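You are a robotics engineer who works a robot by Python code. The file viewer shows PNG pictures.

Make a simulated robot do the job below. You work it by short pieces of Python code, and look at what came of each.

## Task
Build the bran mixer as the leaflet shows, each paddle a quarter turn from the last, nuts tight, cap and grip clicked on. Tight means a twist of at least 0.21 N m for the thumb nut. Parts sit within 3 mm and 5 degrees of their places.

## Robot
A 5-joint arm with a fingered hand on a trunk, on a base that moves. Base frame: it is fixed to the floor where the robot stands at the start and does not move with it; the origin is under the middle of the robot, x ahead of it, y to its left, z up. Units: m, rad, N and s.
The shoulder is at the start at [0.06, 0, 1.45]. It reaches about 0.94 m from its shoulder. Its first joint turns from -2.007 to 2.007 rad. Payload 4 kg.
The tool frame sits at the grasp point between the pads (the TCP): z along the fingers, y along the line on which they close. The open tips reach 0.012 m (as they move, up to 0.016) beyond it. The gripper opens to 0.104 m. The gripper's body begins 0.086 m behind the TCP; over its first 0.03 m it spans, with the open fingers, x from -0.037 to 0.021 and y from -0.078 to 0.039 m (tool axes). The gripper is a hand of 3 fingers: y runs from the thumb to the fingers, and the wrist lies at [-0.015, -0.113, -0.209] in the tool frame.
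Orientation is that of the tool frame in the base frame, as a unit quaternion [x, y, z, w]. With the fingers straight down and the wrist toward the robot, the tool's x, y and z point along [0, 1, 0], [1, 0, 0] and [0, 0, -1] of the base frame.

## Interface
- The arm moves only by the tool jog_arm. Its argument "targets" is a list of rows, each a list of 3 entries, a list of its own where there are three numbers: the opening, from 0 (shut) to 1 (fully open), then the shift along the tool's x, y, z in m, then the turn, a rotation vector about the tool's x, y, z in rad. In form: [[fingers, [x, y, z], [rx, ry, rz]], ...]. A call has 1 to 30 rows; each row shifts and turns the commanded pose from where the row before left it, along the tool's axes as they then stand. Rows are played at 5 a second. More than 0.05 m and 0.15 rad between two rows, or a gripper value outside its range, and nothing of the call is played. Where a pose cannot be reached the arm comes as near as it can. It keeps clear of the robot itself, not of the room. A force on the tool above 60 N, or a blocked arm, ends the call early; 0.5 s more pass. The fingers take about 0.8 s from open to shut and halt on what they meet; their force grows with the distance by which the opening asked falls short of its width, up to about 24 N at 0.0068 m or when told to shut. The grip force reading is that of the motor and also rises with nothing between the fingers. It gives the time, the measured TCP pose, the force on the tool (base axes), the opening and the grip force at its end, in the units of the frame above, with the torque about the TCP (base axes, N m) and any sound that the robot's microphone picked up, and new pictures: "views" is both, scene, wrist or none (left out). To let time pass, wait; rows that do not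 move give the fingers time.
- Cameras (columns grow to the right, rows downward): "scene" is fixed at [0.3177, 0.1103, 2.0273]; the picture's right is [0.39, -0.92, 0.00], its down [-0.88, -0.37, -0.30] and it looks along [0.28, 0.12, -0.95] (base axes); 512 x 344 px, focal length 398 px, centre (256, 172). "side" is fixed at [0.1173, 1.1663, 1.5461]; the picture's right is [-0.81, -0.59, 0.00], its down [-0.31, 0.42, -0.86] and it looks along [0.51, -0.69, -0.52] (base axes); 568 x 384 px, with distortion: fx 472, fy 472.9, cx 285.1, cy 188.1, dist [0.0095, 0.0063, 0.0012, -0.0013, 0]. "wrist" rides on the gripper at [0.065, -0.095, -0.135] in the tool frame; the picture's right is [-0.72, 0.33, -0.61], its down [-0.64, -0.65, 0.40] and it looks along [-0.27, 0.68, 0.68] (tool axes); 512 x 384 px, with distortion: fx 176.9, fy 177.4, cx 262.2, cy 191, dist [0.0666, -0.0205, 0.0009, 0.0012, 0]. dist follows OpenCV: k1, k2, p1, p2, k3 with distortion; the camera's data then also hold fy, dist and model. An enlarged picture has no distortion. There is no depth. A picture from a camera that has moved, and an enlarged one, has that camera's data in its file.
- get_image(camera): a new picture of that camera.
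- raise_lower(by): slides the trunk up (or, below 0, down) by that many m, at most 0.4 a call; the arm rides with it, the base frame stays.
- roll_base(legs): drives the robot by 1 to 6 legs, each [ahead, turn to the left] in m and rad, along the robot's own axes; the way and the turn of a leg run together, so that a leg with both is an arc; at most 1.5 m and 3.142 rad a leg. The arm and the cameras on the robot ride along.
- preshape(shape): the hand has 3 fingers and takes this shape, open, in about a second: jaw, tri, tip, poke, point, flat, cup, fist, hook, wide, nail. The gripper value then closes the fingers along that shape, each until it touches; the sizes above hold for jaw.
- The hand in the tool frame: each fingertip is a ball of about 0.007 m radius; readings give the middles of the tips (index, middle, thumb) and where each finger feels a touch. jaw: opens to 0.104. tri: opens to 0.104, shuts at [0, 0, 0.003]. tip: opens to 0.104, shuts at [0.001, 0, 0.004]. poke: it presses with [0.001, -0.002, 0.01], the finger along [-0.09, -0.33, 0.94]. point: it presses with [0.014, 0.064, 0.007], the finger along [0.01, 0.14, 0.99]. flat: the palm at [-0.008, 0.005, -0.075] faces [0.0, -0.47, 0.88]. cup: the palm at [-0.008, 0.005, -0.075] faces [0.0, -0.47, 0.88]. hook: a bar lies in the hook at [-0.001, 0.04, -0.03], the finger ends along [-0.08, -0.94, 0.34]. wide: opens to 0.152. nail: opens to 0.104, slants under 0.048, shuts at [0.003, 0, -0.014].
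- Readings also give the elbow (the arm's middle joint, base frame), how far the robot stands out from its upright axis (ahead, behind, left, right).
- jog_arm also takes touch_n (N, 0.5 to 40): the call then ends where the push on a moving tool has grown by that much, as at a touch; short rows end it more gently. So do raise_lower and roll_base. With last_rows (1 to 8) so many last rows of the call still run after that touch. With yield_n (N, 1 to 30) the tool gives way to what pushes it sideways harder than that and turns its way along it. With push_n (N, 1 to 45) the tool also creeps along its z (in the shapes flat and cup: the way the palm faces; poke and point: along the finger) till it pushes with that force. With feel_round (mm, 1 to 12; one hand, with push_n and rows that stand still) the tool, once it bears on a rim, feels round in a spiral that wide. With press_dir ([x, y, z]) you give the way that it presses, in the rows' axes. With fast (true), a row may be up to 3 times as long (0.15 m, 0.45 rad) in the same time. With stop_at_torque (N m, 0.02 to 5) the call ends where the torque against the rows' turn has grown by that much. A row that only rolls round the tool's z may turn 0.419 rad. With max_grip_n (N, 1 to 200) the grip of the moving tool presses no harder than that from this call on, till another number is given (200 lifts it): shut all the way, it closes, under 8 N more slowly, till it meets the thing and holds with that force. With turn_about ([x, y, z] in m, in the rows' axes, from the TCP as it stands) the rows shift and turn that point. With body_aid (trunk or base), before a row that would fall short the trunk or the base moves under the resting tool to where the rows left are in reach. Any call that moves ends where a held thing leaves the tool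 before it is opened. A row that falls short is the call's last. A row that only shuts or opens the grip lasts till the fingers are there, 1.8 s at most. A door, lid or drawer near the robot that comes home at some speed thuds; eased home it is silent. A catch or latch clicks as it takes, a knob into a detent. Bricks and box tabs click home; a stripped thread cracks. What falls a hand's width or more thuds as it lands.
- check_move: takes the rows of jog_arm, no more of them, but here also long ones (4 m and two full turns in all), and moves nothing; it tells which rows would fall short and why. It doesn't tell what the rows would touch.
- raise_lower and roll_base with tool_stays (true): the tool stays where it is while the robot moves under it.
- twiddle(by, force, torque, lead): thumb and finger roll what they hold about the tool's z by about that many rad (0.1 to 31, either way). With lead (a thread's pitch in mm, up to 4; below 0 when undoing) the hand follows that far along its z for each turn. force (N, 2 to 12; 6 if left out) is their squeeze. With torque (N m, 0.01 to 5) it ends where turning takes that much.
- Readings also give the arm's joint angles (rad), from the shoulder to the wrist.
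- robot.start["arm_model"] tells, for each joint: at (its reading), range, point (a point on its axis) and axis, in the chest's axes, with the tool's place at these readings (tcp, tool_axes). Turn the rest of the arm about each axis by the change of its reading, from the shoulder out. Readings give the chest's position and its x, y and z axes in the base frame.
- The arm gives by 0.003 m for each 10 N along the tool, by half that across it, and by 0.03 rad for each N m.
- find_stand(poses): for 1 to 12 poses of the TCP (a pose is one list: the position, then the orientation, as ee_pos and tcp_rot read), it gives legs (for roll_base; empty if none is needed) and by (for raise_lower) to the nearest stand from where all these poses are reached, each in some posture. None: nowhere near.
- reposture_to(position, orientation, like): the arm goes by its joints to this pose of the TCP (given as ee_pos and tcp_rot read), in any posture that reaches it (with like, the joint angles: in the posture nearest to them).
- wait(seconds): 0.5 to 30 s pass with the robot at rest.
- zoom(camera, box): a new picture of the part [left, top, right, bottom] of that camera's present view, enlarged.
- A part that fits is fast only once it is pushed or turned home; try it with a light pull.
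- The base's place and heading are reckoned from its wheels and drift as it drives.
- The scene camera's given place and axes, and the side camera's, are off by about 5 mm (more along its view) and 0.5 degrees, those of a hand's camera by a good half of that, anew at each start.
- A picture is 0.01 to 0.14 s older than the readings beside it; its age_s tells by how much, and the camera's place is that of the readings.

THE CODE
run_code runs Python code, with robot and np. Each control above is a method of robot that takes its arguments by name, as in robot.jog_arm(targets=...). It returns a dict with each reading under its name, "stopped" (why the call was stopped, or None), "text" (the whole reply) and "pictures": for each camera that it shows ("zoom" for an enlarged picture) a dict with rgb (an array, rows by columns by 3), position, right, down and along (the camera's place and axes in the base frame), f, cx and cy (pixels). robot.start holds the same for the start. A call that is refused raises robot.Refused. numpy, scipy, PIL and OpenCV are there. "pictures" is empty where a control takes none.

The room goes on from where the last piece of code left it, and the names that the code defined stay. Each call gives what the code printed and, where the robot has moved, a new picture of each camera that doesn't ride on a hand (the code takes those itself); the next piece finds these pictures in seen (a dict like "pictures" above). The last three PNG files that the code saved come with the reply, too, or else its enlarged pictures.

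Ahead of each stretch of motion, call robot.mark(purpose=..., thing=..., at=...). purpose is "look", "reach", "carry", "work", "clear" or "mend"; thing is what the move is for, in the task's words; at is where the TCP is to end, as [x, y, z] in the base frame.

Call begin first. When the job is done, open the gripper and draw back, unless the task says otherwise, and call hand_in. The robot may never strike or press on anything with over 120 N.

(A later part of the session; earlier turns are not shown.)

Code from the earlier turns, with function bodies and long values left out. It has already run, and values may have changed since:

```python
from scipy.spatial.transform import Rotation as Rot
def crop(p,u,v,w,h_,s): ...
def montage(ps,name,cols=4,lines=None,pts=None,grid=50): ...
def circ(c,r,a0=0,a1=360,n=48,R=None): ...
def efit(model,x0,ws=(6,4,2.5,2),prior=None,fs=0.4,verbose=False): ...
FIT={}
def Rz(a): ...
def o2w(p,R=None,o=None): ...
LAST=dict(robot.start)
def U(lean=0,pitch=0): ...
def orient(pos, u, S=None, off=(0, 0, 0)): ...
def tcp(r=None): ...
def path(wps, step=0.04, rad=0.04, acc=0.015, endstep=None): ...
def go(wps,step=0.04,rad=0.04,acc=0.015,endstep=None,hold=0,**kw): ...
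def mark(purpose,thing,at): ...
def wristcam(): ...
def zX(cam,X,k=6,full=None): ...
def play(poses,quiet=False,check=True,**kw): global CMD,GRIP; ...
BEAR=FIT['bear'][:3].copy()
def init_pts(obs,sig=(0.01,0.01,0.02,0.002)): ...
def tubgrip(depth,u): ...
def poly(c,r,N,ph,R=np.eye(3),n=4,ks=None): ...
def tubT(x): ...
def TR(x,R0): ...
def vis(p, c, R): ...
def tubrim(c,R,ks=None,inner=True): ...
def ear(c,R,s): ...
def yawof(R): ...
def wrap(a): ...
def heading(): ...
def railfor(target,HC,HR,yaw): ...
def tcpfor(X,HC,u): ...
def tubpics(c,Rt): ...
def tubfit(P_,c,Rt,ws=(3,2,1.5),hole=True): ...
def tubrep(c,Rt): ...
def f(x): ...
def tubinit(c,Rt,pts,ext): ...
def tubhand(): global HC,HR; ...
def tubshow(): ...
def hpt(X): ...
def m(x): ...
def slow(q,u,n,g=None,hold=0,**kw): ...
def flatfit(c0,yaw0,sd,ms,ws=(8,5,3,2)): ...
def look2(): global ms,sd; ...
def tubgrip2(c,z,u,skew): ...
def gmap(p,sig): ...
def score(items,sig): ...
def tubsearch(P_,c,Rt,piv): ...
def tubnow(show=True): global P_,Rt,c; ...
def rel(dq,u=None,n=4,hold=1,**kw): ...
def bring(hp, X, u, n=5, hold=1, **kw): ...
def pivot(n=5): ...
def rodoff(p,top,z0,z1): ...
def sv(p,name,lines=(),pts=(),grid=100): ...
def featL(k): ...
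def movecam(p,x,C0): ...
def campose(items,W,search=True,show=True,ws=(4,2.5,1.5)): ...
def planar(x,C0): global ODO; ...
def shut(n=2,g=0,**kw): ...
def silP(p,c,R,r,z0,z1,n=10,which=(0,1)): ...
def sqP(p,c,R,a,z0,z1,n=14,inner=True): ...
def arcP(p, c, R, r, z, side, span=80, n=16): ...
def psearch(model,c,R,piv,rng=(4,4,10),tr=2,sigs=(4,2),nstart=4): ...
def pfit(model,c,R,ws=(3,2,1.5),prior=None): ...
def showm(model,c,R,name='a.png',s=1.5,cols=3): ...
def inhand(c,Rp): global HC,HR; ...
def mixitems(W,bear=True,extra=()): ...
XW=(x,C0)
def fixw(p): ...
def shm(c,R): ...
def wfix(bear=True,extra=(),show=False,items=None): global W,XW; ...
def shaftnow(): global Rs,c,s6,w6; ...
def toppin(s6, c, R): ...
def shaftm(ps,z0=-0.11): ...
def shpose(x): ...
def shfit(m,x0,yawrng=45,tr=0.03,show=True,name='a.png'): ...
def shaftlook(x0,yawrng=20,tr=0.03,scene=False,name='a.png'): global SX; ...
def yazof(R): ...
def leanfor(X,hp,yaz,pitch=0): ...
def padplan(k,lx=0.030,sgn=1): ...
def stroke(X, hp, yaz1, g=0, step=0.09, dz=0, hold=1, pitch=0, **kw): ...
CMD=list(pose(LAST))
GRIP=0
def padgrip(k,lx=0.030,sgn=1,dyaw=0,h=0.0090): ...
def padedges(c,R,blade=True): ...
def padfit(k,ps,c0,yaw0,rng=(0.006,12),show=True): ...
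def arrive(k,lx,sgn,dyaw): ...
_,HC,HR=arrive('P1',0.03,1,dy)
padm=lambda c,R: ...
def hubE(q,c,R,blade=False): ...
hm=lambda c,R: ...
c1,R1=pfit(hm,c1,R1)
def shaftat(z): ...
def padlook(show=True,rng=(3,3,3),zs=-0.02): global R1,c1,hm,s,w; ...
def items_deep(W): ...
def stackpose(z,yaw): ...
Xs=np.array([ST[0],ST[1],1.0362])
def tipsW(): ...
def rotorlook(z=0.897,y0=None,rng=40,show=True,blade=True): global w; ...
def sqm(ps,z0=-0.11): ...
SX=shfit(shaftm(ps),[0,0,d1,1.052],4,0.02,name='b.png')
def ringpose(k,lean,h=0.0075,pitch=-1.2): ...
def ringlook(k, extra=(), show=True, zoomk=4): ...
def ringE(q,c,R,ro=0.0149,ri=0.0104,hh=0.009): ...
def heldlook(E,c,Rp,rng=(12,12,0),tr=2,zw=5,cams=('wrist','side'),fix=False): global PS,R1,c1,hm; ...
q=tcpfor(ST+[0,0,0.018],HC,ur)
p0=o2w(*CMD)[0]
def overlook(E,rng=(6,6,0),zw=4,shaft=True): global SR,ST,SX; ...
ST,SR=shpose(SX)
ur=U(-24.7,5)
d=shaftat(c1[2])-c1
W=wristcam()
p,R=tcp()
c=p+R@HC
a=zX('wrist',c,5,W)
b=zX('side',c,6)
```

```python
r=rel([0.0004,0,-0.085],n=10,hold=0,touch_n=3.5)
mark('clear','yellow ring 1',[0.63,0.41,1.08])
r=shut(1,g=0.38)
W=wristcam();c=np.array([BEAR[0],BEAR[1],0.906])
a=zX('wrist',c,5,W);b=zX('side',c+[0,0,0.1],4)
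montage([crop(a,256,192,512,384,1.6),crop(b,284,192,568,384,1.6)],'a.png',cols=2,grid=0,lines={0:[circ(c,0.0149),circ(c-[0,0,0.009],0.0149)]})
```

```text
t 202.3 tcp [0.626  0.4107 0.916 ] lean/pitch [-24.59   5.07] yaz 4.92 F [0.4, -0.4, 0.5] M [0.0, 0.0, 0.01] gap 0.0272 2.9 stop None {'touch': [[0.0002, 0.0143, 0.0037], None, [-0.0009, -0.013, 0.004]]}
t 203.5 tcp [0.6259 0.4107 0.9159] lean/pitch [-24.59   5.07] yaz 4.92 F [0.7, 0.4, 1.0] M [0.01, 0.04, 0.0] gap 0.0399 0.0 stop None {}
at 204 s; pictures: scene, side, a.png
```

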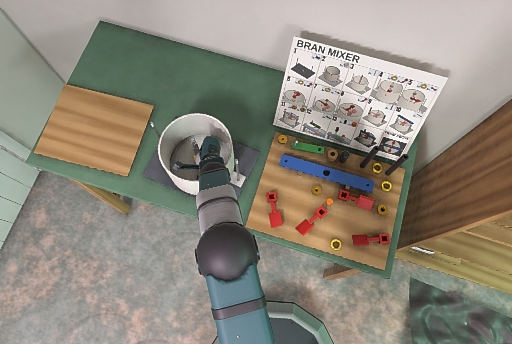

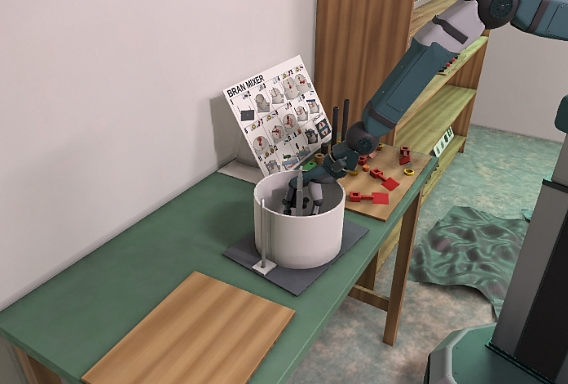

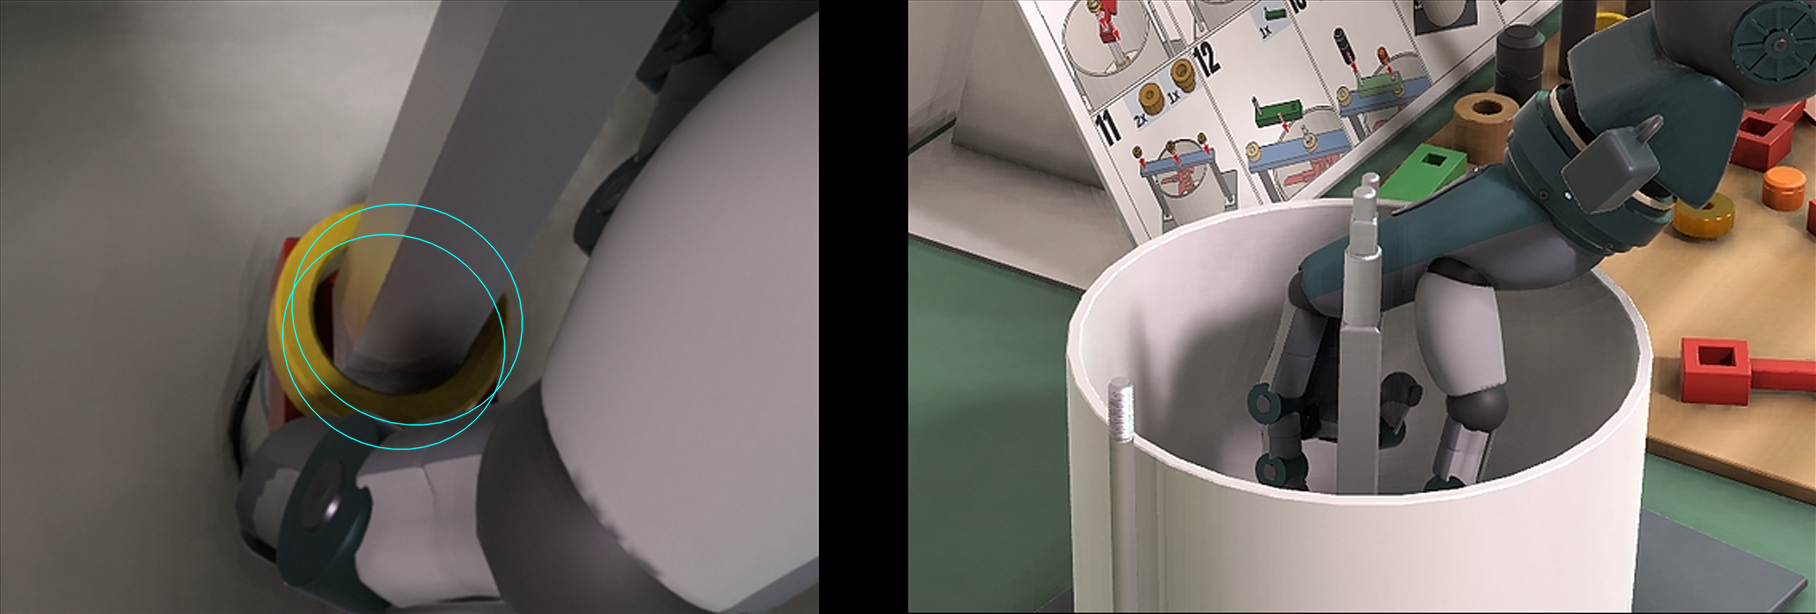

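```python
a=zX('scene',FIT['P4'][:3]+[0,-0.04,0],6);b=zX('scene',FIT['P2'][:3]+[-0.02,-0.02,0],5);c_=zX('scene',FIT['P3'][:3]+[-0.02,0.02,0],5);d_=zX('scene',FIT['P5'][:3]+[0,0.03,0],5)
for k,p in(('P4',a),('P2',b),('P3',c_),('P5',d_)):
    padfit(k,[p,zX('side',FIT[k][:3],6)] if k in('P2',) else [p],FIT[k][:2],FIT[k][3],rng=(0.002,3),show=False)
g,u=padgrip('P4',0.030,1,-12);print(g,np.degrees(np.arctan2(u[0],u[2])),np.degrees(arrive('P4',0.030,1,-12)[0]))
L=[Q for k in('P2','P3','P4','P5') for Q in padedges(FIT[k][:3],Rz(FIT[k][3]))]
montage([crop(p,256,172,512,344,1.7) for p in(a,b,c_,d_)],'a.png',cols=2,lines=L,pts=[g],grid=100)
```

```text
med res px 0.15 inl 0.89
P4 [ 0.6958 -0.0286] -86.3
med res px 0.24 inl 0.76
P2 [0.6073 0.1695] -147.9
med res px 0.26 inl 0.85
P3 [0.6214 0.0161] 153.9
med res px 0.25 inl 0.79
P5 [ 0.6175 -0.1792] 115.3
[ 0.6976 -0.0597  0.8697] -2.6278943109680175 -57.807523100311634
at 204 s; pictures: a.png
```

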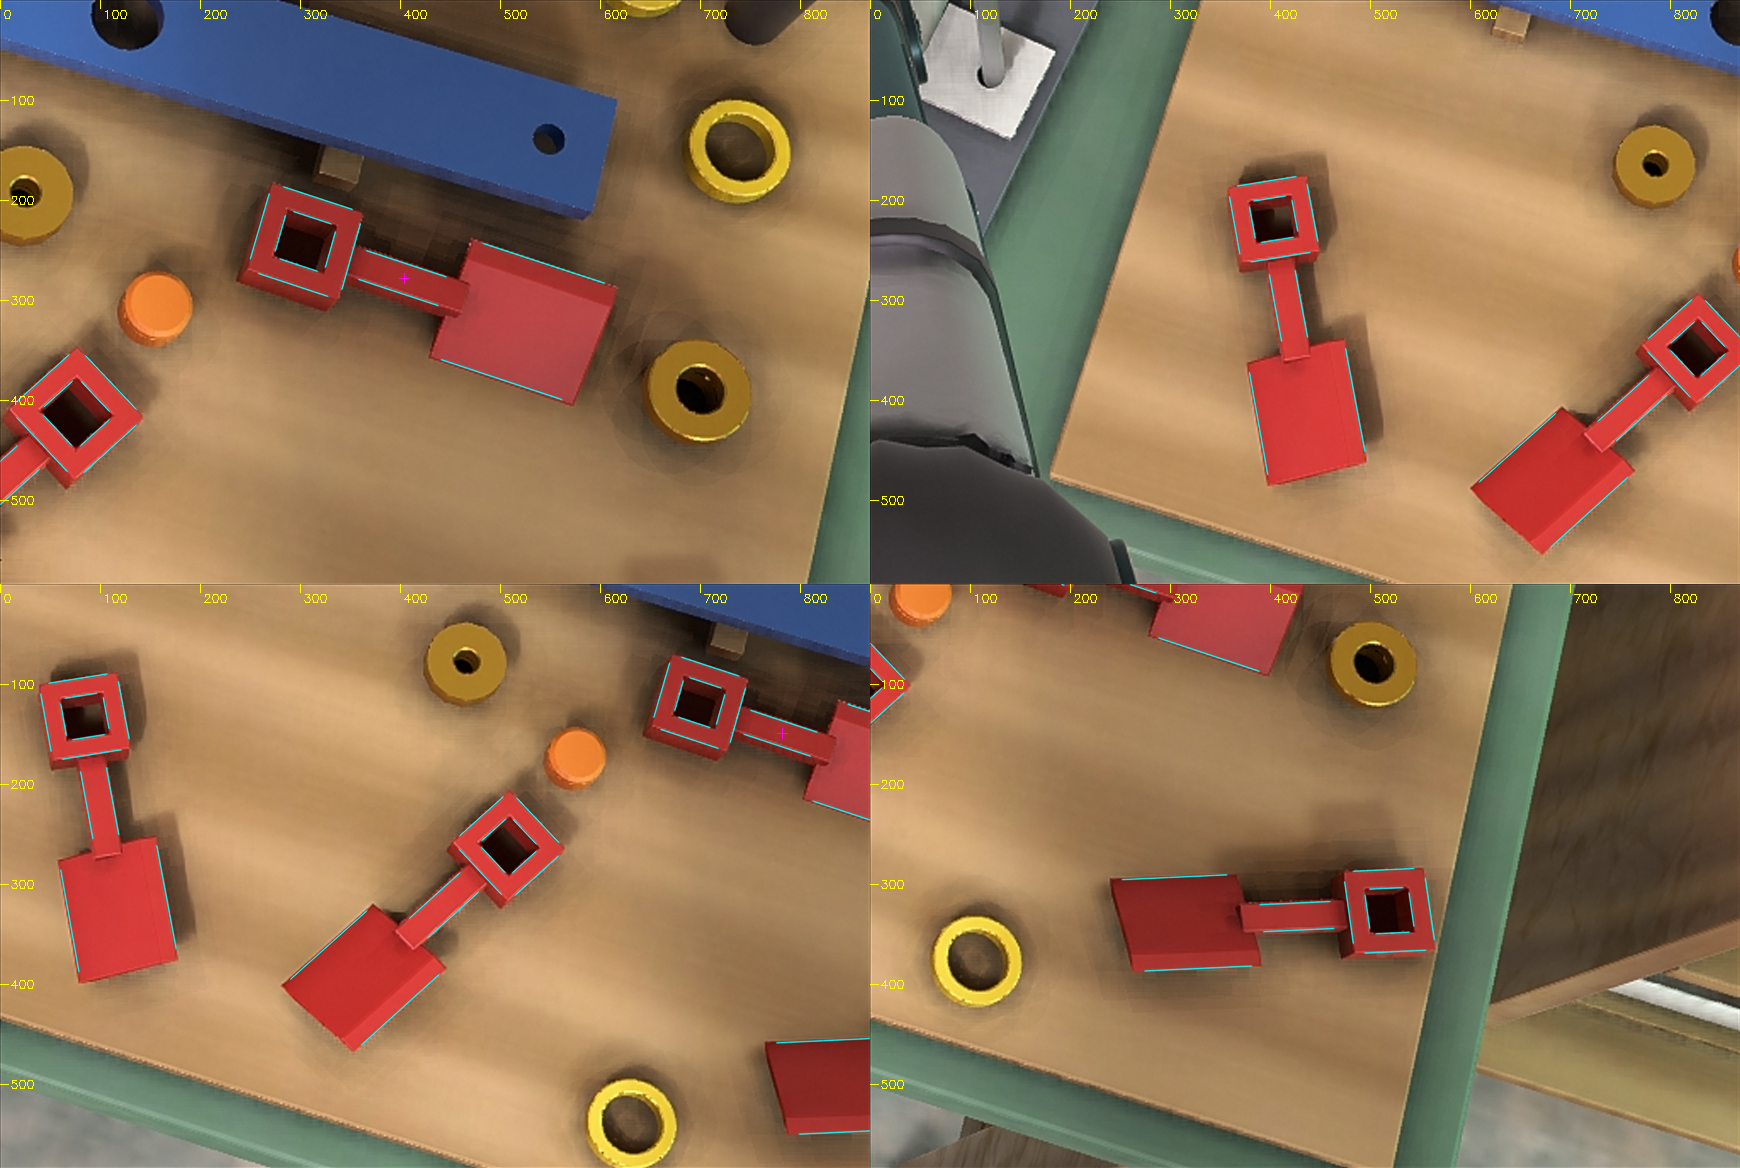

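```python
g,ug=padgrip('P4',0.030,1,-9.5);print(g,np.degrees(np.arctan2(ug[0],ug[2])))
p0=o2w(*CMD)[0]
ps=path([([p0[0],p0[1],1.085],ur,0.38),([0.645,0.25,1.09],U(-15,2),0.3),(g+[-0.005,0.04,0.11],ug,0.2),(g+[-0.002,0,0.04],ug,0.2)],step=0.045,rad=0.025,acc=0.015,endstep=0.008)
k=next(i for i,(g_,q,R) in enumerate(ps) if q[2]>1.06)
mark('reach','paddle 2',g)
r=play(ps+[ps[-1]])
W=wristcam();w=zX('wrist',FIT['P4'][:3]+[0,-0.035,0],2.5,W)
keep=FIT['P4'].copy();padfit('P4',[w],keep[:2],keep[3],rng=(0.003,3));seenP=FIT['P4'].copy();print((seenP-keep)[:2]*1000)
```

```text
[ 0.6977 -0.0596  0.8697] -0.8746876225735477
t 207.7 tcp [ 0.6943 -0.0599  0.9088] lean/pitch [-0.8  0.2] yaz -5.84 F [0.7, -0.8, -0.3] M [0.03, -0.01, 0.03] gap 0.0219 0.0 stop None {}
med res px 0.27 inl 0.86
P4 [ 0.6953 -0.0288] -86.4
[-0.5883 -0.2103]
at 208 s; pictures: scene, side, a.png
```

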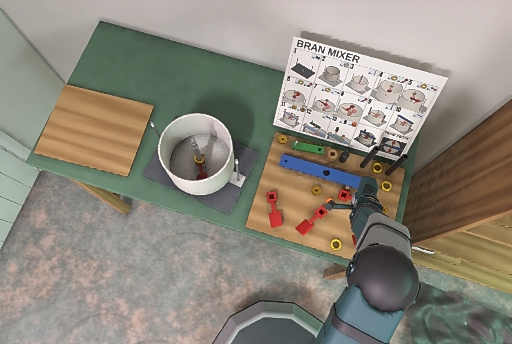

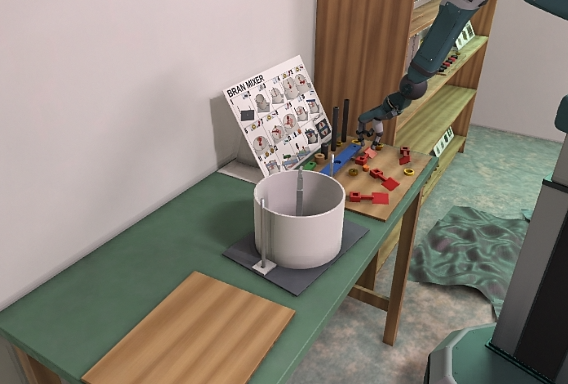

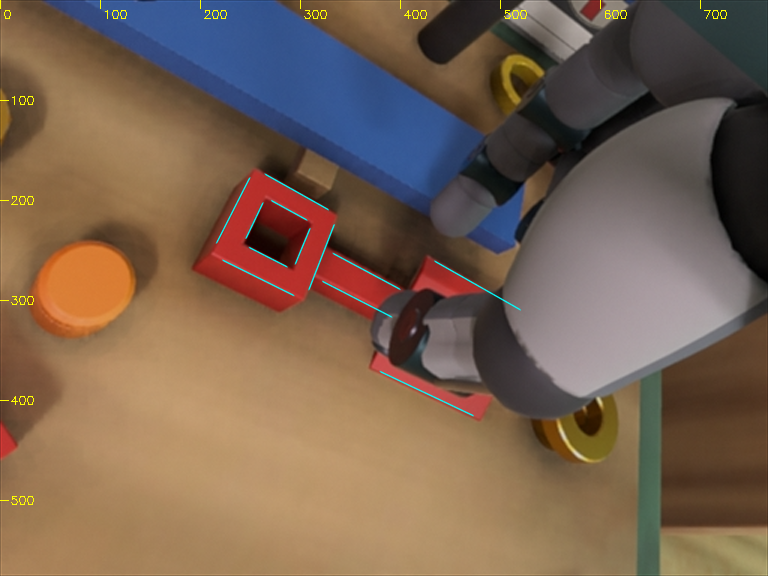

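```python
g,ug=padgrip('P4',0.030,1,-9.5)
r=bring(np.zeros(3),g+[-0.001,0,0],ug,n=5,hold=0)
T_=tipsW();print(T_[0],T_[2])
r=shut(2,g=0,max_grip_n=10)
print(LAST['fingertips'])
mark('carry','paddle 2',[0.642,0.383,0.918])
r=rel([-0.004,0.003,0.04],n=4,hold=1)
def padheld(sgn=1,lx=0.030,rng=(4,8,4),cams=('wrist','side')):
    p,R=tcp();T_=tipsW();m=(T_[0]+T_[2])/2;Rp=Rz(yazof(R)-sgn*np.radians(91));c=m-Rp@[lx,0,0]+[0,0,0.007]
    heldlook(lambda q,c,R:hubE(q,c,R,q['cam']=='wrist'),c,Rp,rng=rng,tr=3,zw=3,cams=cams)
padheld()
for dl in(0,1,2,3):
    u=-HR[:,2];l0=np.degrees(np.arctan2(u[0],u[2]));u=U(l0+dl,np.degrees(np.arcsin(u[1])));R=orient(ST+[0,0,0.02],u,None,HC);print(round(l0+dl,1),np.degrees(yawof(R@HR)).round(1))
```

```text
t 209.0 tcp [ 0.698  -0.0574  0.8703] lean/pitch [-0.81  0.04] yaz -5.84 F [-1.3, -0.3, 1.2] M [0.0, -0.02, 0.01] gap 0.0219 0.1 stop None {'touch': [[0.0025, 0.0195, 0.0115], None, None]}
[ 0.716  -0.0596  0.8651] [ 0.6795 -0.0559  0.8671]
t 210.7 tcp [ 0.698  -0.0572  0.87  ] lean/pitch [-0.97  0.05] yaz -5.84 F [1.0, -1.0, 1.4] M [0.01, -0.03, 0.0] gap 0.0068 10.0 stop None {'touch': [[0.0011, 0.0055, 0.0052], None, [0.0013, -0.0065, 0.0028]]}
[[0.0003, 0.0086, 0.0045], [-0.0092, -0.0038, -0.0529], [-0.0001, -0.0108, 0.0018]]
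t 211.9 tcp [ 0.6922 -0.0542  0.9089] lean/pitch [-1.13  0.06] yaz -5.75 F [0.3, 0.6, -0.7] M [-0.03, -0.02, 0.01] gap 0.0068 9.8 stop None {'touch': [[-0.0001, 0.0047, 0.0047], None, [0.0008, -0.0063, 0.0037]]}
med res px 0.27 inl 0.75
c [ 0.6922 -0.0245  0.9136] up [0.0284 0.0055 0.9996] yaw -89.43 | in hand [ 0.0296 -0.0029 -0.0041] lean/pitch [-1.61 -1.53] yaw -83.67
-1.6 -49.9
-0.6 -48.5
0.4 -47.2
1.4 -45.9
at 212 s; pictures: scene, side, a.png
```

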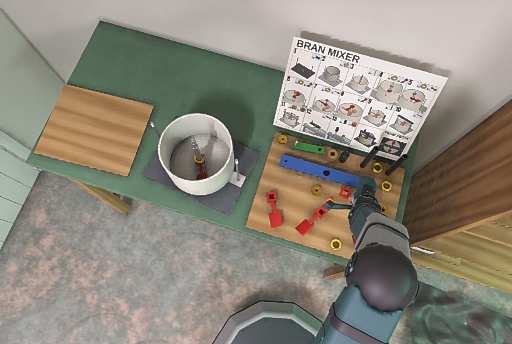

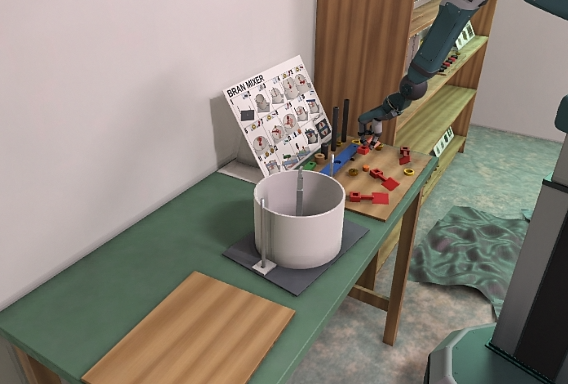

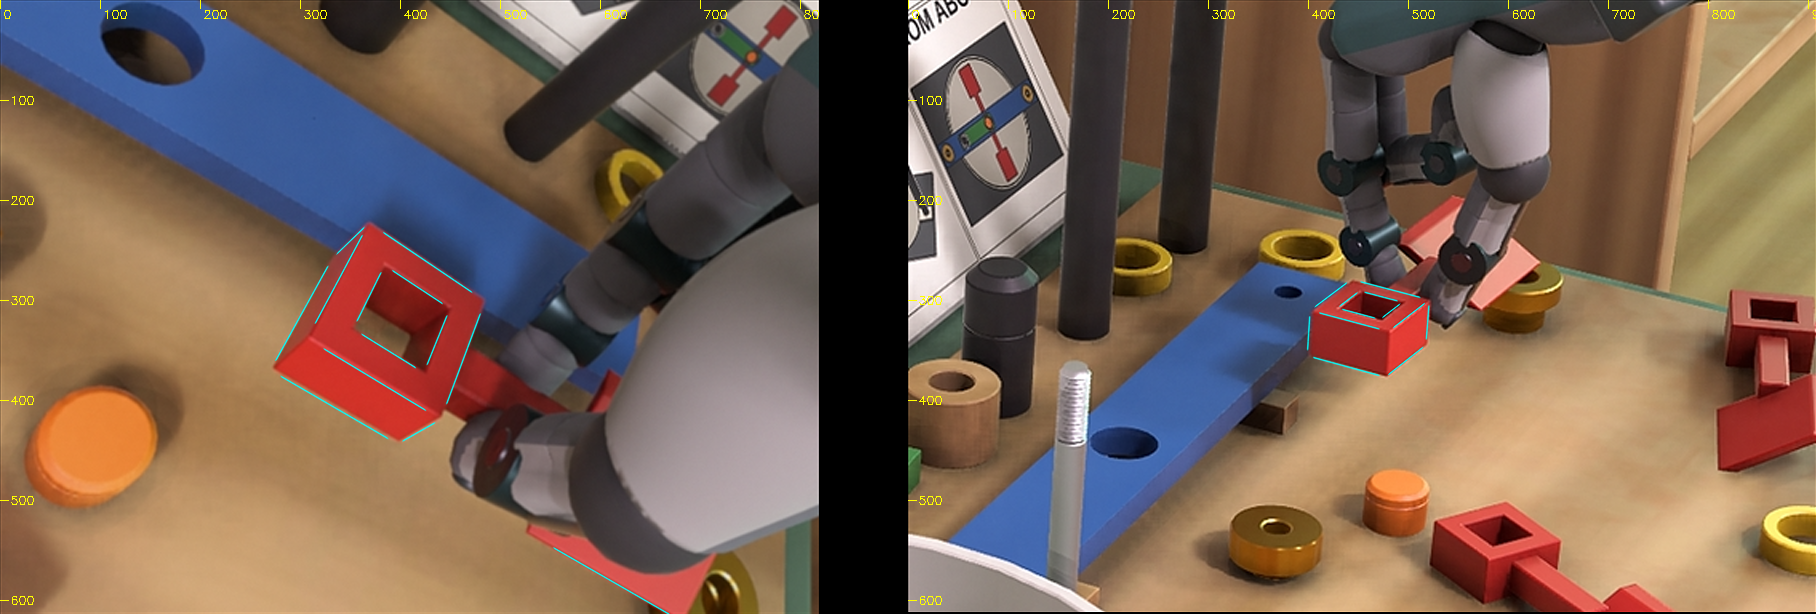

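```python
u2=U(-7.2,-1.5);q=tcpfor(ST+[0,0,0.006],hpt([0,0,-0.016]),u2);p0=o2w(*CMD)[0]
r=go([(p0+[-0.005,0.02,0.11],U(-3,-1.5)),([0.66,0.22,1.095],u2),(q+[0,-0.018,0.012],u2),(q+[0,-0.0015,0],u2)],step=0.04,rad=0.06,acc=0.012,endstep=0.006,hold=1)
padE=lambda q,c,R:hubE(q,c,R,q['cam']=='wrist')
overlook(padE,rng=(3,6,6),zw=3);SX[3]=1.052;ST,SR=shpose(SX)
```

```text
t 215.9 tcp [0.6434 0.3867 1.0646] lean/pitch [-7.22 -1.19] yaz 26.3 F [0.2, 0.2, -0.5] M [-0.04, -0.01, -0.01] gap 0.007 9.5 stop None {'touch': [[0.0005, 0.0046, 0.0043], None, [0.001, -0.0062, 0.0028]]}
med res px 0.56 inl 0.56
camera shift mm [1.0927 0.9324 0.1519] rot deg [-0.1502  0.074   0.06  ]
med res px 0.31 inl 0.73
c [0.6266 0.4116 1.0714] up [ 0.0471 -0.0715  0.9963] yaw -57.64 | in hand [ 0.0304 -0.0038 -0.0031] lean/pitch [-2.34 -1.79] yaw -83.94
med res px 0.23 inl 0.74
shaft top [0.6264 0.4113 1.0521] off mm [0.0311 0.0761] tilt deg [0.01 0.02] yaw -149.43
part - shaft axis mm [0.231  0.3191 0.    ]
at 216 s; pictures: scene, side, a.png, b.png
```

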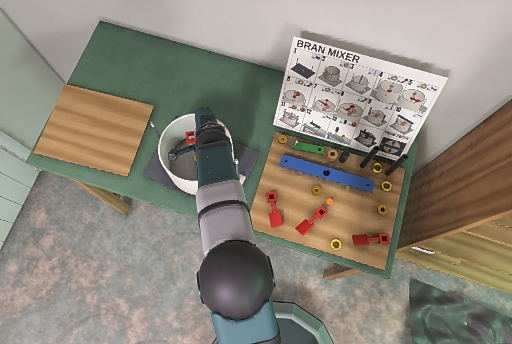

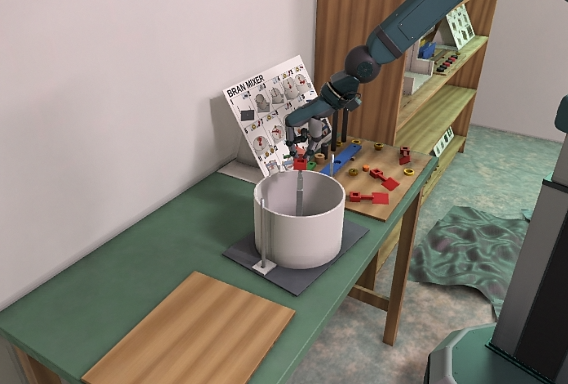

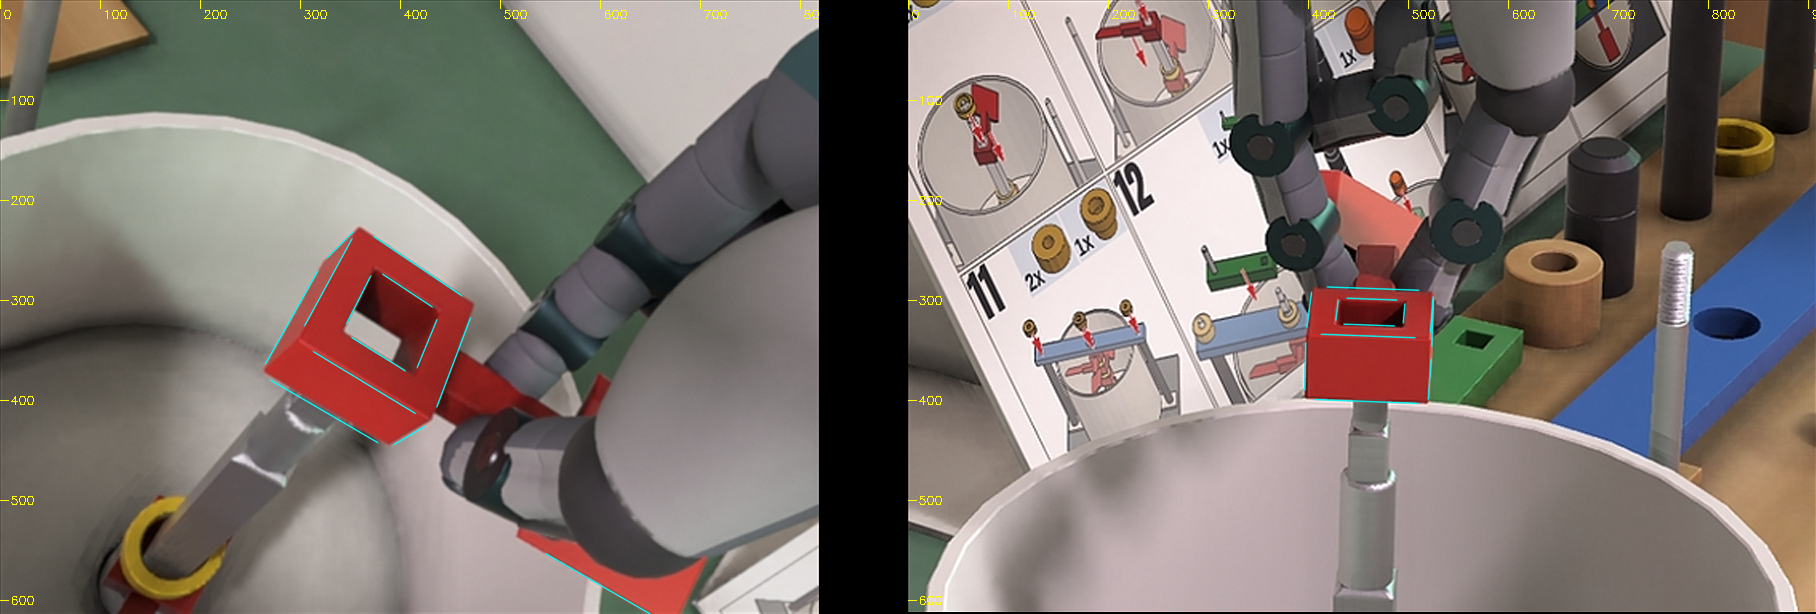

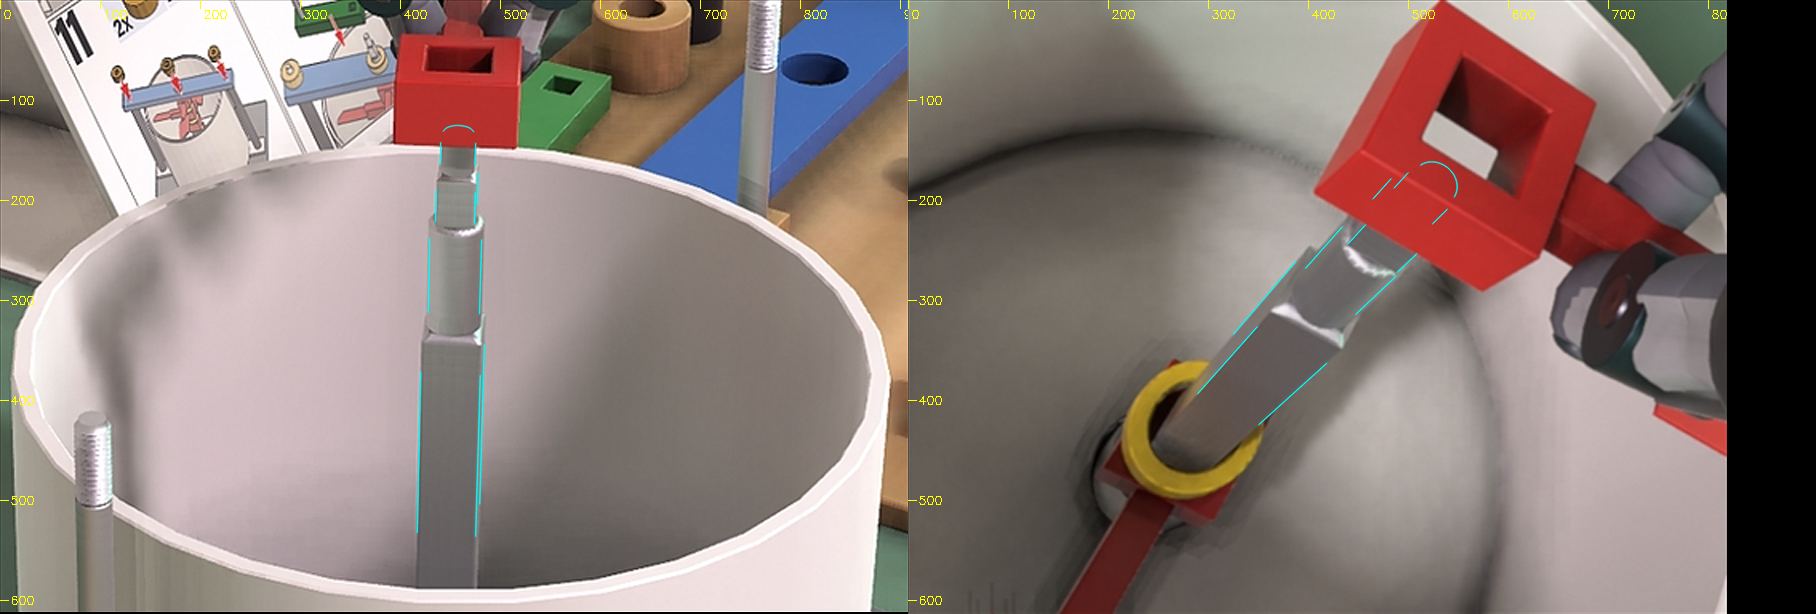

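```python
d=shaftat(1.06)-(c1-0.011*R1[:,2])
r=rel([d[0]*0.8,d[1]*0.6,-0.012],n=2,hold=0)
r=rel([0,0,-0.040],n=6,hold=1)
overlook(padE,rng=(3,6,6),zw=3,shaft=False);print('bottom',(c1-0.016*R1[:,2]-shaftat(1.0))*1000)
```

```text
t 216.7 tcp [0.6433 0.3856 1.0533] lean/pitch [-7.18 -1.35] yaz 26.29 F [0.4, -0.3, 0.1] M [-0.02, -0.02, 0.02] gap 0.007 10.0 stop None {'touch': [[0.0015, 0.0047, 0.0045], None, [0.0004, -0.0058, 0.0032]]}
t 218.2 tcp [0.6436 0.3849 1.0107] lean/pitch [-7.12 -1.25] yaz 26.3 F [0.3, -0.5, 0.7] M [0.01, -0.03, 0.01] gap 0.007 10.0 stop None {'touch': [[0.0004, 0.0039, 0.0034], None, [0.001, -0.0062, 0.0027]]}
med res px 0.55 inl 0.57
camera shift mm [ 0.493  -0.6379 -0.23  ] rot deg [ 0.0096 -0.1025 -0.0848]
med res px 0.32 inl 0.74
c [0.6271 0.4104 1.0186] up [ 0.0303 -0.08    0.9963] yaw -59.56 | in hand [ 0.0309 -0.0033 -0.0041] lean/pitch [-2.24 -0.77] yaw -85.86
part - shaft axis mm [ 0.6615 -0.9127  0.    ]
bottom [0.1805 0.3743 2.6203]
at 218 s; pictures: scene, side, a.png
```

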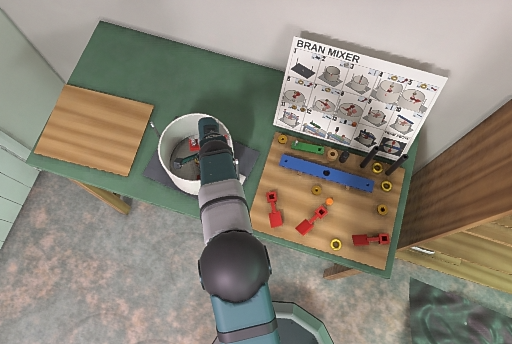

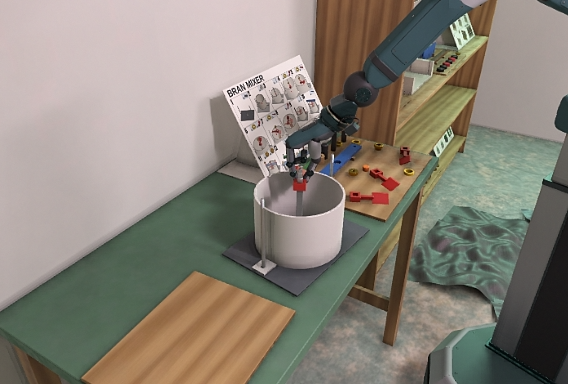

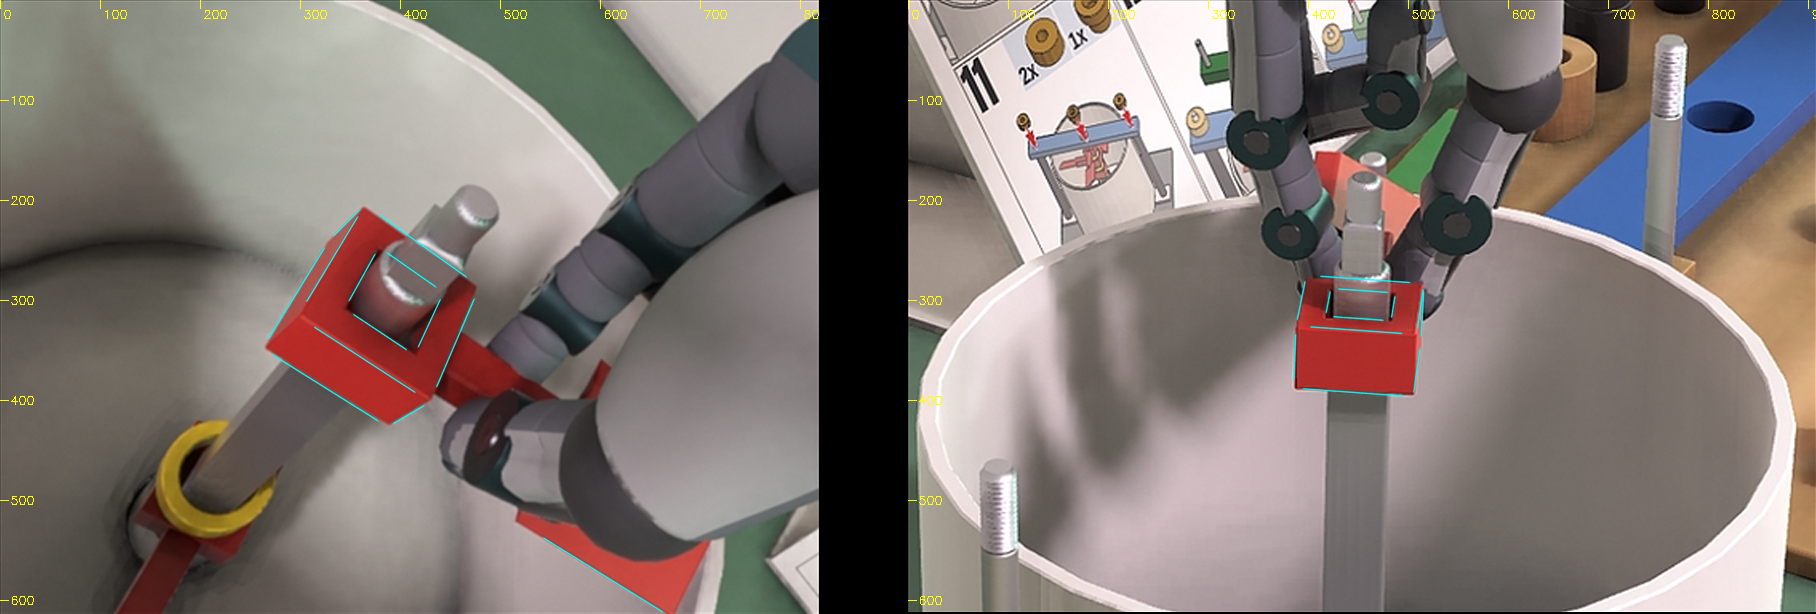

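```python
hb=hpt([0,0,-0.014]);pc,Rc=o2w(*CMD);B0=pc+Rc@hb
ps=[]
for dz,l in((-0.003,-7.2),(-0.007,-7.0),(-0.009,-6.0),(-0.011,-4.6),(-0.014,-3.4),(-0.016,-3.0),(-0.016,-3.0)):
    u=U(l,-1.4);Y=B0+[0,0,dz];R=orient(Y,u,None,hb);ps.append((0,Y-R@hb,R))
r=play(ps)
overlook(padE,rng=(6,6,6),zw=3,shaft=False);print('bottom',(c1-0.016*R1[:,2]-shaftat(1.0))*1000)
```

```text
t 220.0 tcp [0.645  0.3873 0.9987] lean/pitch [-2.93 -1.26] yaz 31.76 F [-1.3, 0.4, -0.6] M [0.04, 0.0, -0.01] gap 0.007 10.3 stop None {'touch': [[0.0008, 0.0044, 0.0045], None, [0.0012, -0.0062, 0.0033]]}
med res px 0.4 inl 0.62
camera shift mm [ 1.4516  0.1714 -1.3086] rot deg [ 0.1265 -0.158   0.0543]
med res px 0.22 inl 0.79
c [0.6281 0.4121 1.0028] up [ 0.0208 -0.018   0.9996] yaw -57.07 | in hand [ 0.0302 -0.0012 -0.0026] lean/pitch [-1.43 -1.73] yaw -88.83
part - shaft axis mm [1.7013 0.8527 0.    ]
bottom [  1.3684   1.1415 -13.2073]
at 220 s; pictures: scene, side, a.png
```

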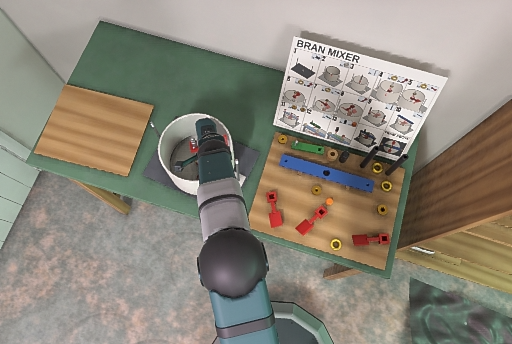

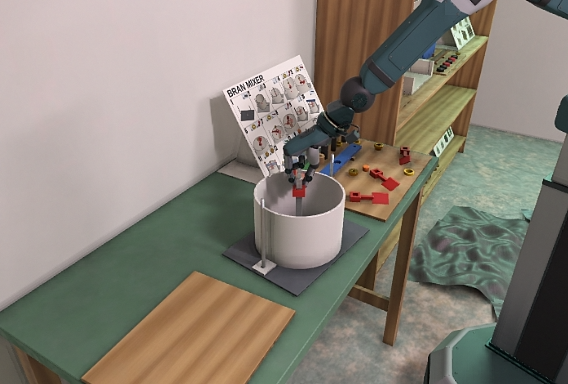

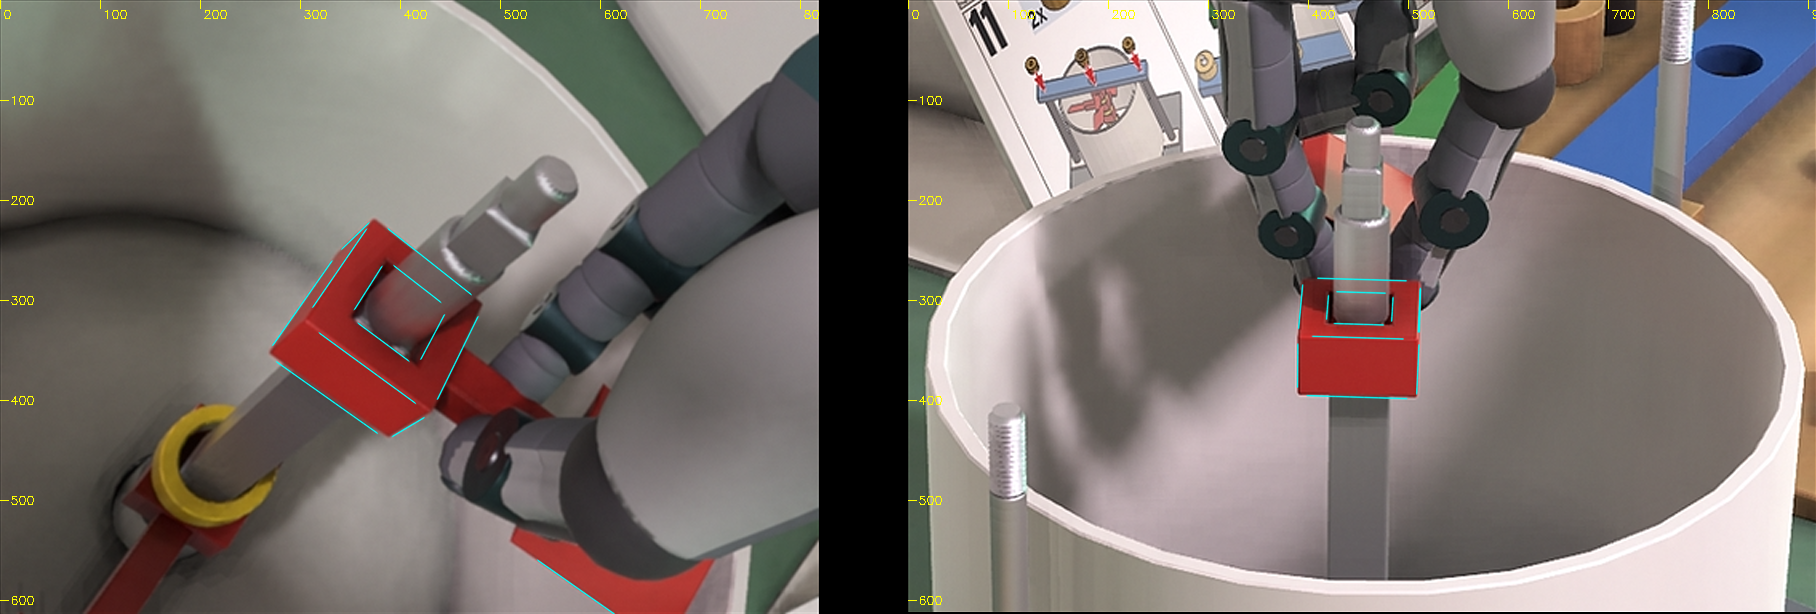

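```python
r=rel([-0.001,-0.0005,-0.012],U(-2.4,-1.6),n=2,hold=0)
r=rel([0,0,-0.0675],n=8,hold=0,touch_n=3.5)
mark('clear','paddle 2',[0.643,0.385,1.06])
r=shut(1,g=0.24)
def stacklook(z,yaw,sgn=1):
    global w
    W=wristcam();w=zX('wrist',np.array([BEAR[0],BEAR[1],z-0.005]),4,W)
    P=lambda x:(np.array([BEAR[0]+x[2],BEAR[1]+x[3],x[0]]),Rz(x[1]))
    E=lambda x:hubE(w,*P(x))[:4]+hubE(w,*P(x))[8:]
    xx=efit(lambda x:[(w,Q) for Q in E(x)],[z,yaw,0,0],ws=(6,4,2),verbose=True,prior=lambda x:x[2:]/0.0005)
    print('hub top',xx[0].round(4),'dir',np.degrees(xx[1]).round(1),xx[2:]*1000)
    sv(crop(w,256,192,512,384,2),'a.png',lines=E(xx),grid=0)
stacklook(0.922,np.radians(-58))
```

```text
t 220.9 tcp [0.6445 0.3867 0.9864] lean/pitch [-2.46 -1.4 ] yaz 32.58 F [-0.1, 1.1, 0.1] M [0.03, 0.01, -0.02] gap 0.0073 10.2 stop None {'touch': [[0.0012, 0.0046, 0.0039], None, [0.0007, -0.006, 0.0026]]}
t 224.3 tcp [0.6432 0.3873 0.9179] lean/pitch [-2.46 -1.4 ] yaz 32.58 F [-0.2, -0.1, -0.1] M [-0.01, -0.02, -0.02] gap 0.0075 10.4 stop None {'touch': [[0.0007, 0.0043, 0.0042], None, [0.0018, -0.006, 0.0015]]}
t 225.6 tcp [0.643  0.3875 0.918 ] lean/pitch [-2.46 -1.4 ] yaz 32.58 F [0.1, -0.5, 0.2] M [0.03, 0.0, 0.01] gap 0.0273 0.2 stop None {}
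med res px 0.83 inl 0.46
hub top 0.9232 dir -57.0 [-0.512   0.4079]
at 226 s; pictures: scene, side, a.png
```

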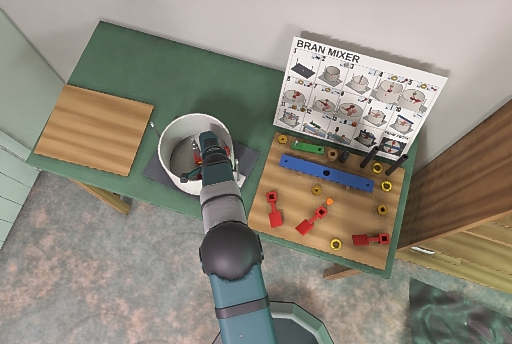

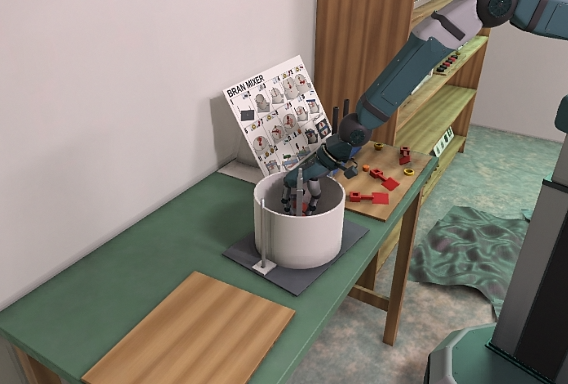

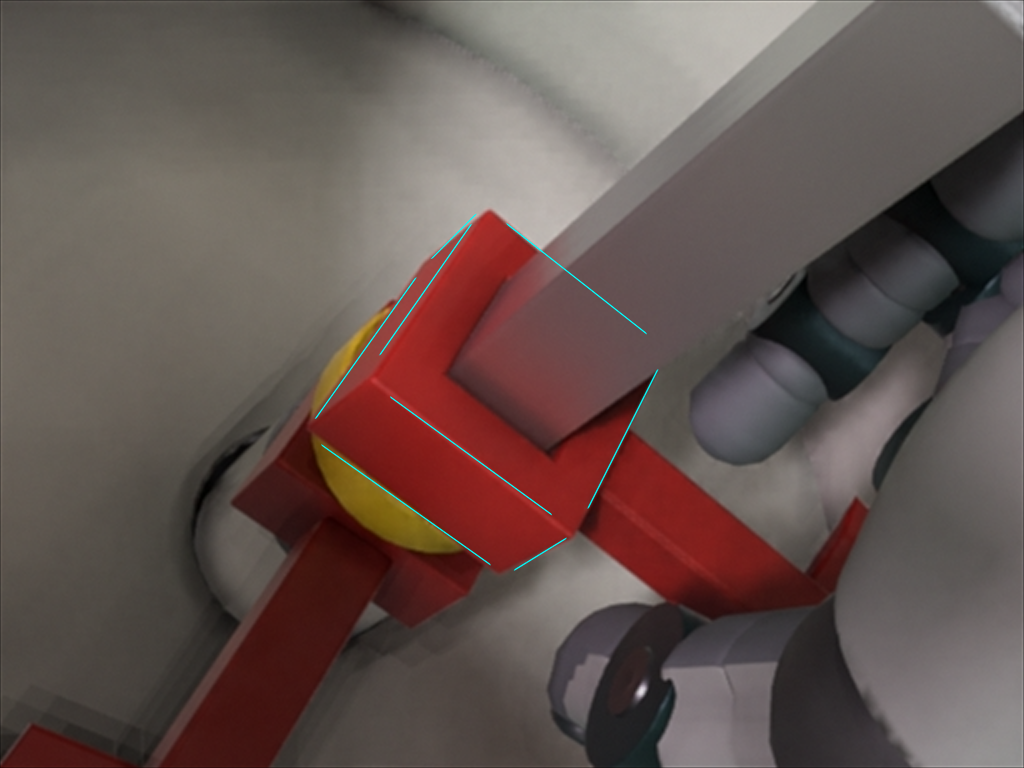

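```python
def topinch(lean,pitch,z=1.0362,side=1):
    global Xs
    p0,R0=o2w(*CMD);u0=R0.T@[0,0,-1.]
    Xs=np.array([BEAR[0],BEAR[1],z]);us=U(lean,pitch);hp0=np.array([0.0006,0.0,0.0033]);qs=tcpfor(Xs,hp0,us)
    um=u0+(us-u0)*0.18
    ps=path([([p0[0],p0[1],max(1.035,p0[2]+0.01)],u0,GRIP),(tcpfor(Xs+[0,0,0.027],hp0,um),um,0.28),(qs+[0,0,0.012],us,0.28),(qs,us,0.28)],step=0.046,rad=0.02,acc=0.014,endstep=0.008)
    mark('reach','shaft',qs);r=play(ps)
    T_=tipsW();d=Xs-(T_[0]+T_[2])/2;print('off',d*1000)
    mark('work','shaft',tcpfor(Xs,hp0,U(0,pitch)))
    r=rel(d*[0.6,0.5,0],n=1,hold=1,g=0,max_grip_n=10)
    if LAST['finger_force']<8:r=shut(1,g=0)
    T_=tipsW();print('off',(Xs-(T_[0]+T_[2])/2)*1000,LAST['fingertips'])
topinch(48,13)
def sceneRotor(z,y0,rng=30):
    p=zX('scene',np.array([BEAR[0],BEAR[1],z]),5)
    E=lambda x:padedges(np.array([BEAR[0],BEAR[1],z]),Rz(x[0]))[8:]
    G=sorted([(score([(p,np.concatenate(E([y0+a])),1)],1.5),a) for a in np.radians(np.arange(-rng,rng+.1,1))],reverse=True)
    sv(crop(p,256,172,512,344,1.7),'b.png',lines=E([y0+G[0][1]]),grid=0);print('dir',np.degrees(y0+G[0][1]));return y0+G[0][1]
d=sceneRotor(0.922,np.radians(-65))
```

```text
t 229.4 tcp [0.6271 0.4142 1.0372] lean/pitch [47.79 13.08] yaz 94.28 F [0.0, -0.4, 0.8] M [0.0, -0.01, 0.0] gap 0.03 0.0 stop None {}
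off [-3.6691 -1.0661  1.3457]
t 230.2 tcp [0.6226 0.413  1.0356] lean/pitch [47.91 13.07] yaz 94.52 F [-0.3, -0.1, 0.5] M [-0.03, -0.02, 0.01] gap 0.0142 0.0 stop None {}
t 231.0 tcp [0.6222 0.4135 1.036 ] lean/pitch [47.89 13.07] yaz 94.27 F [0.8, 0.6, 1.0] M [0.08, -0.01, 0.04] gap 0.0096 9.9 stop None {'touch': [[0.0021, 0.0043, 0.0062], None, [0.0007, -0.0078, 0.0009]]}
off [2.4517 0.9859 1.9899] [[0.0008, 0.0085, 0.0034], [-0.009, -0.0033, -0.0511], [0.0009, -0.0143, 0.0022]]
dir -64.0
at 231 s; pictures: scene, side, b.png
```

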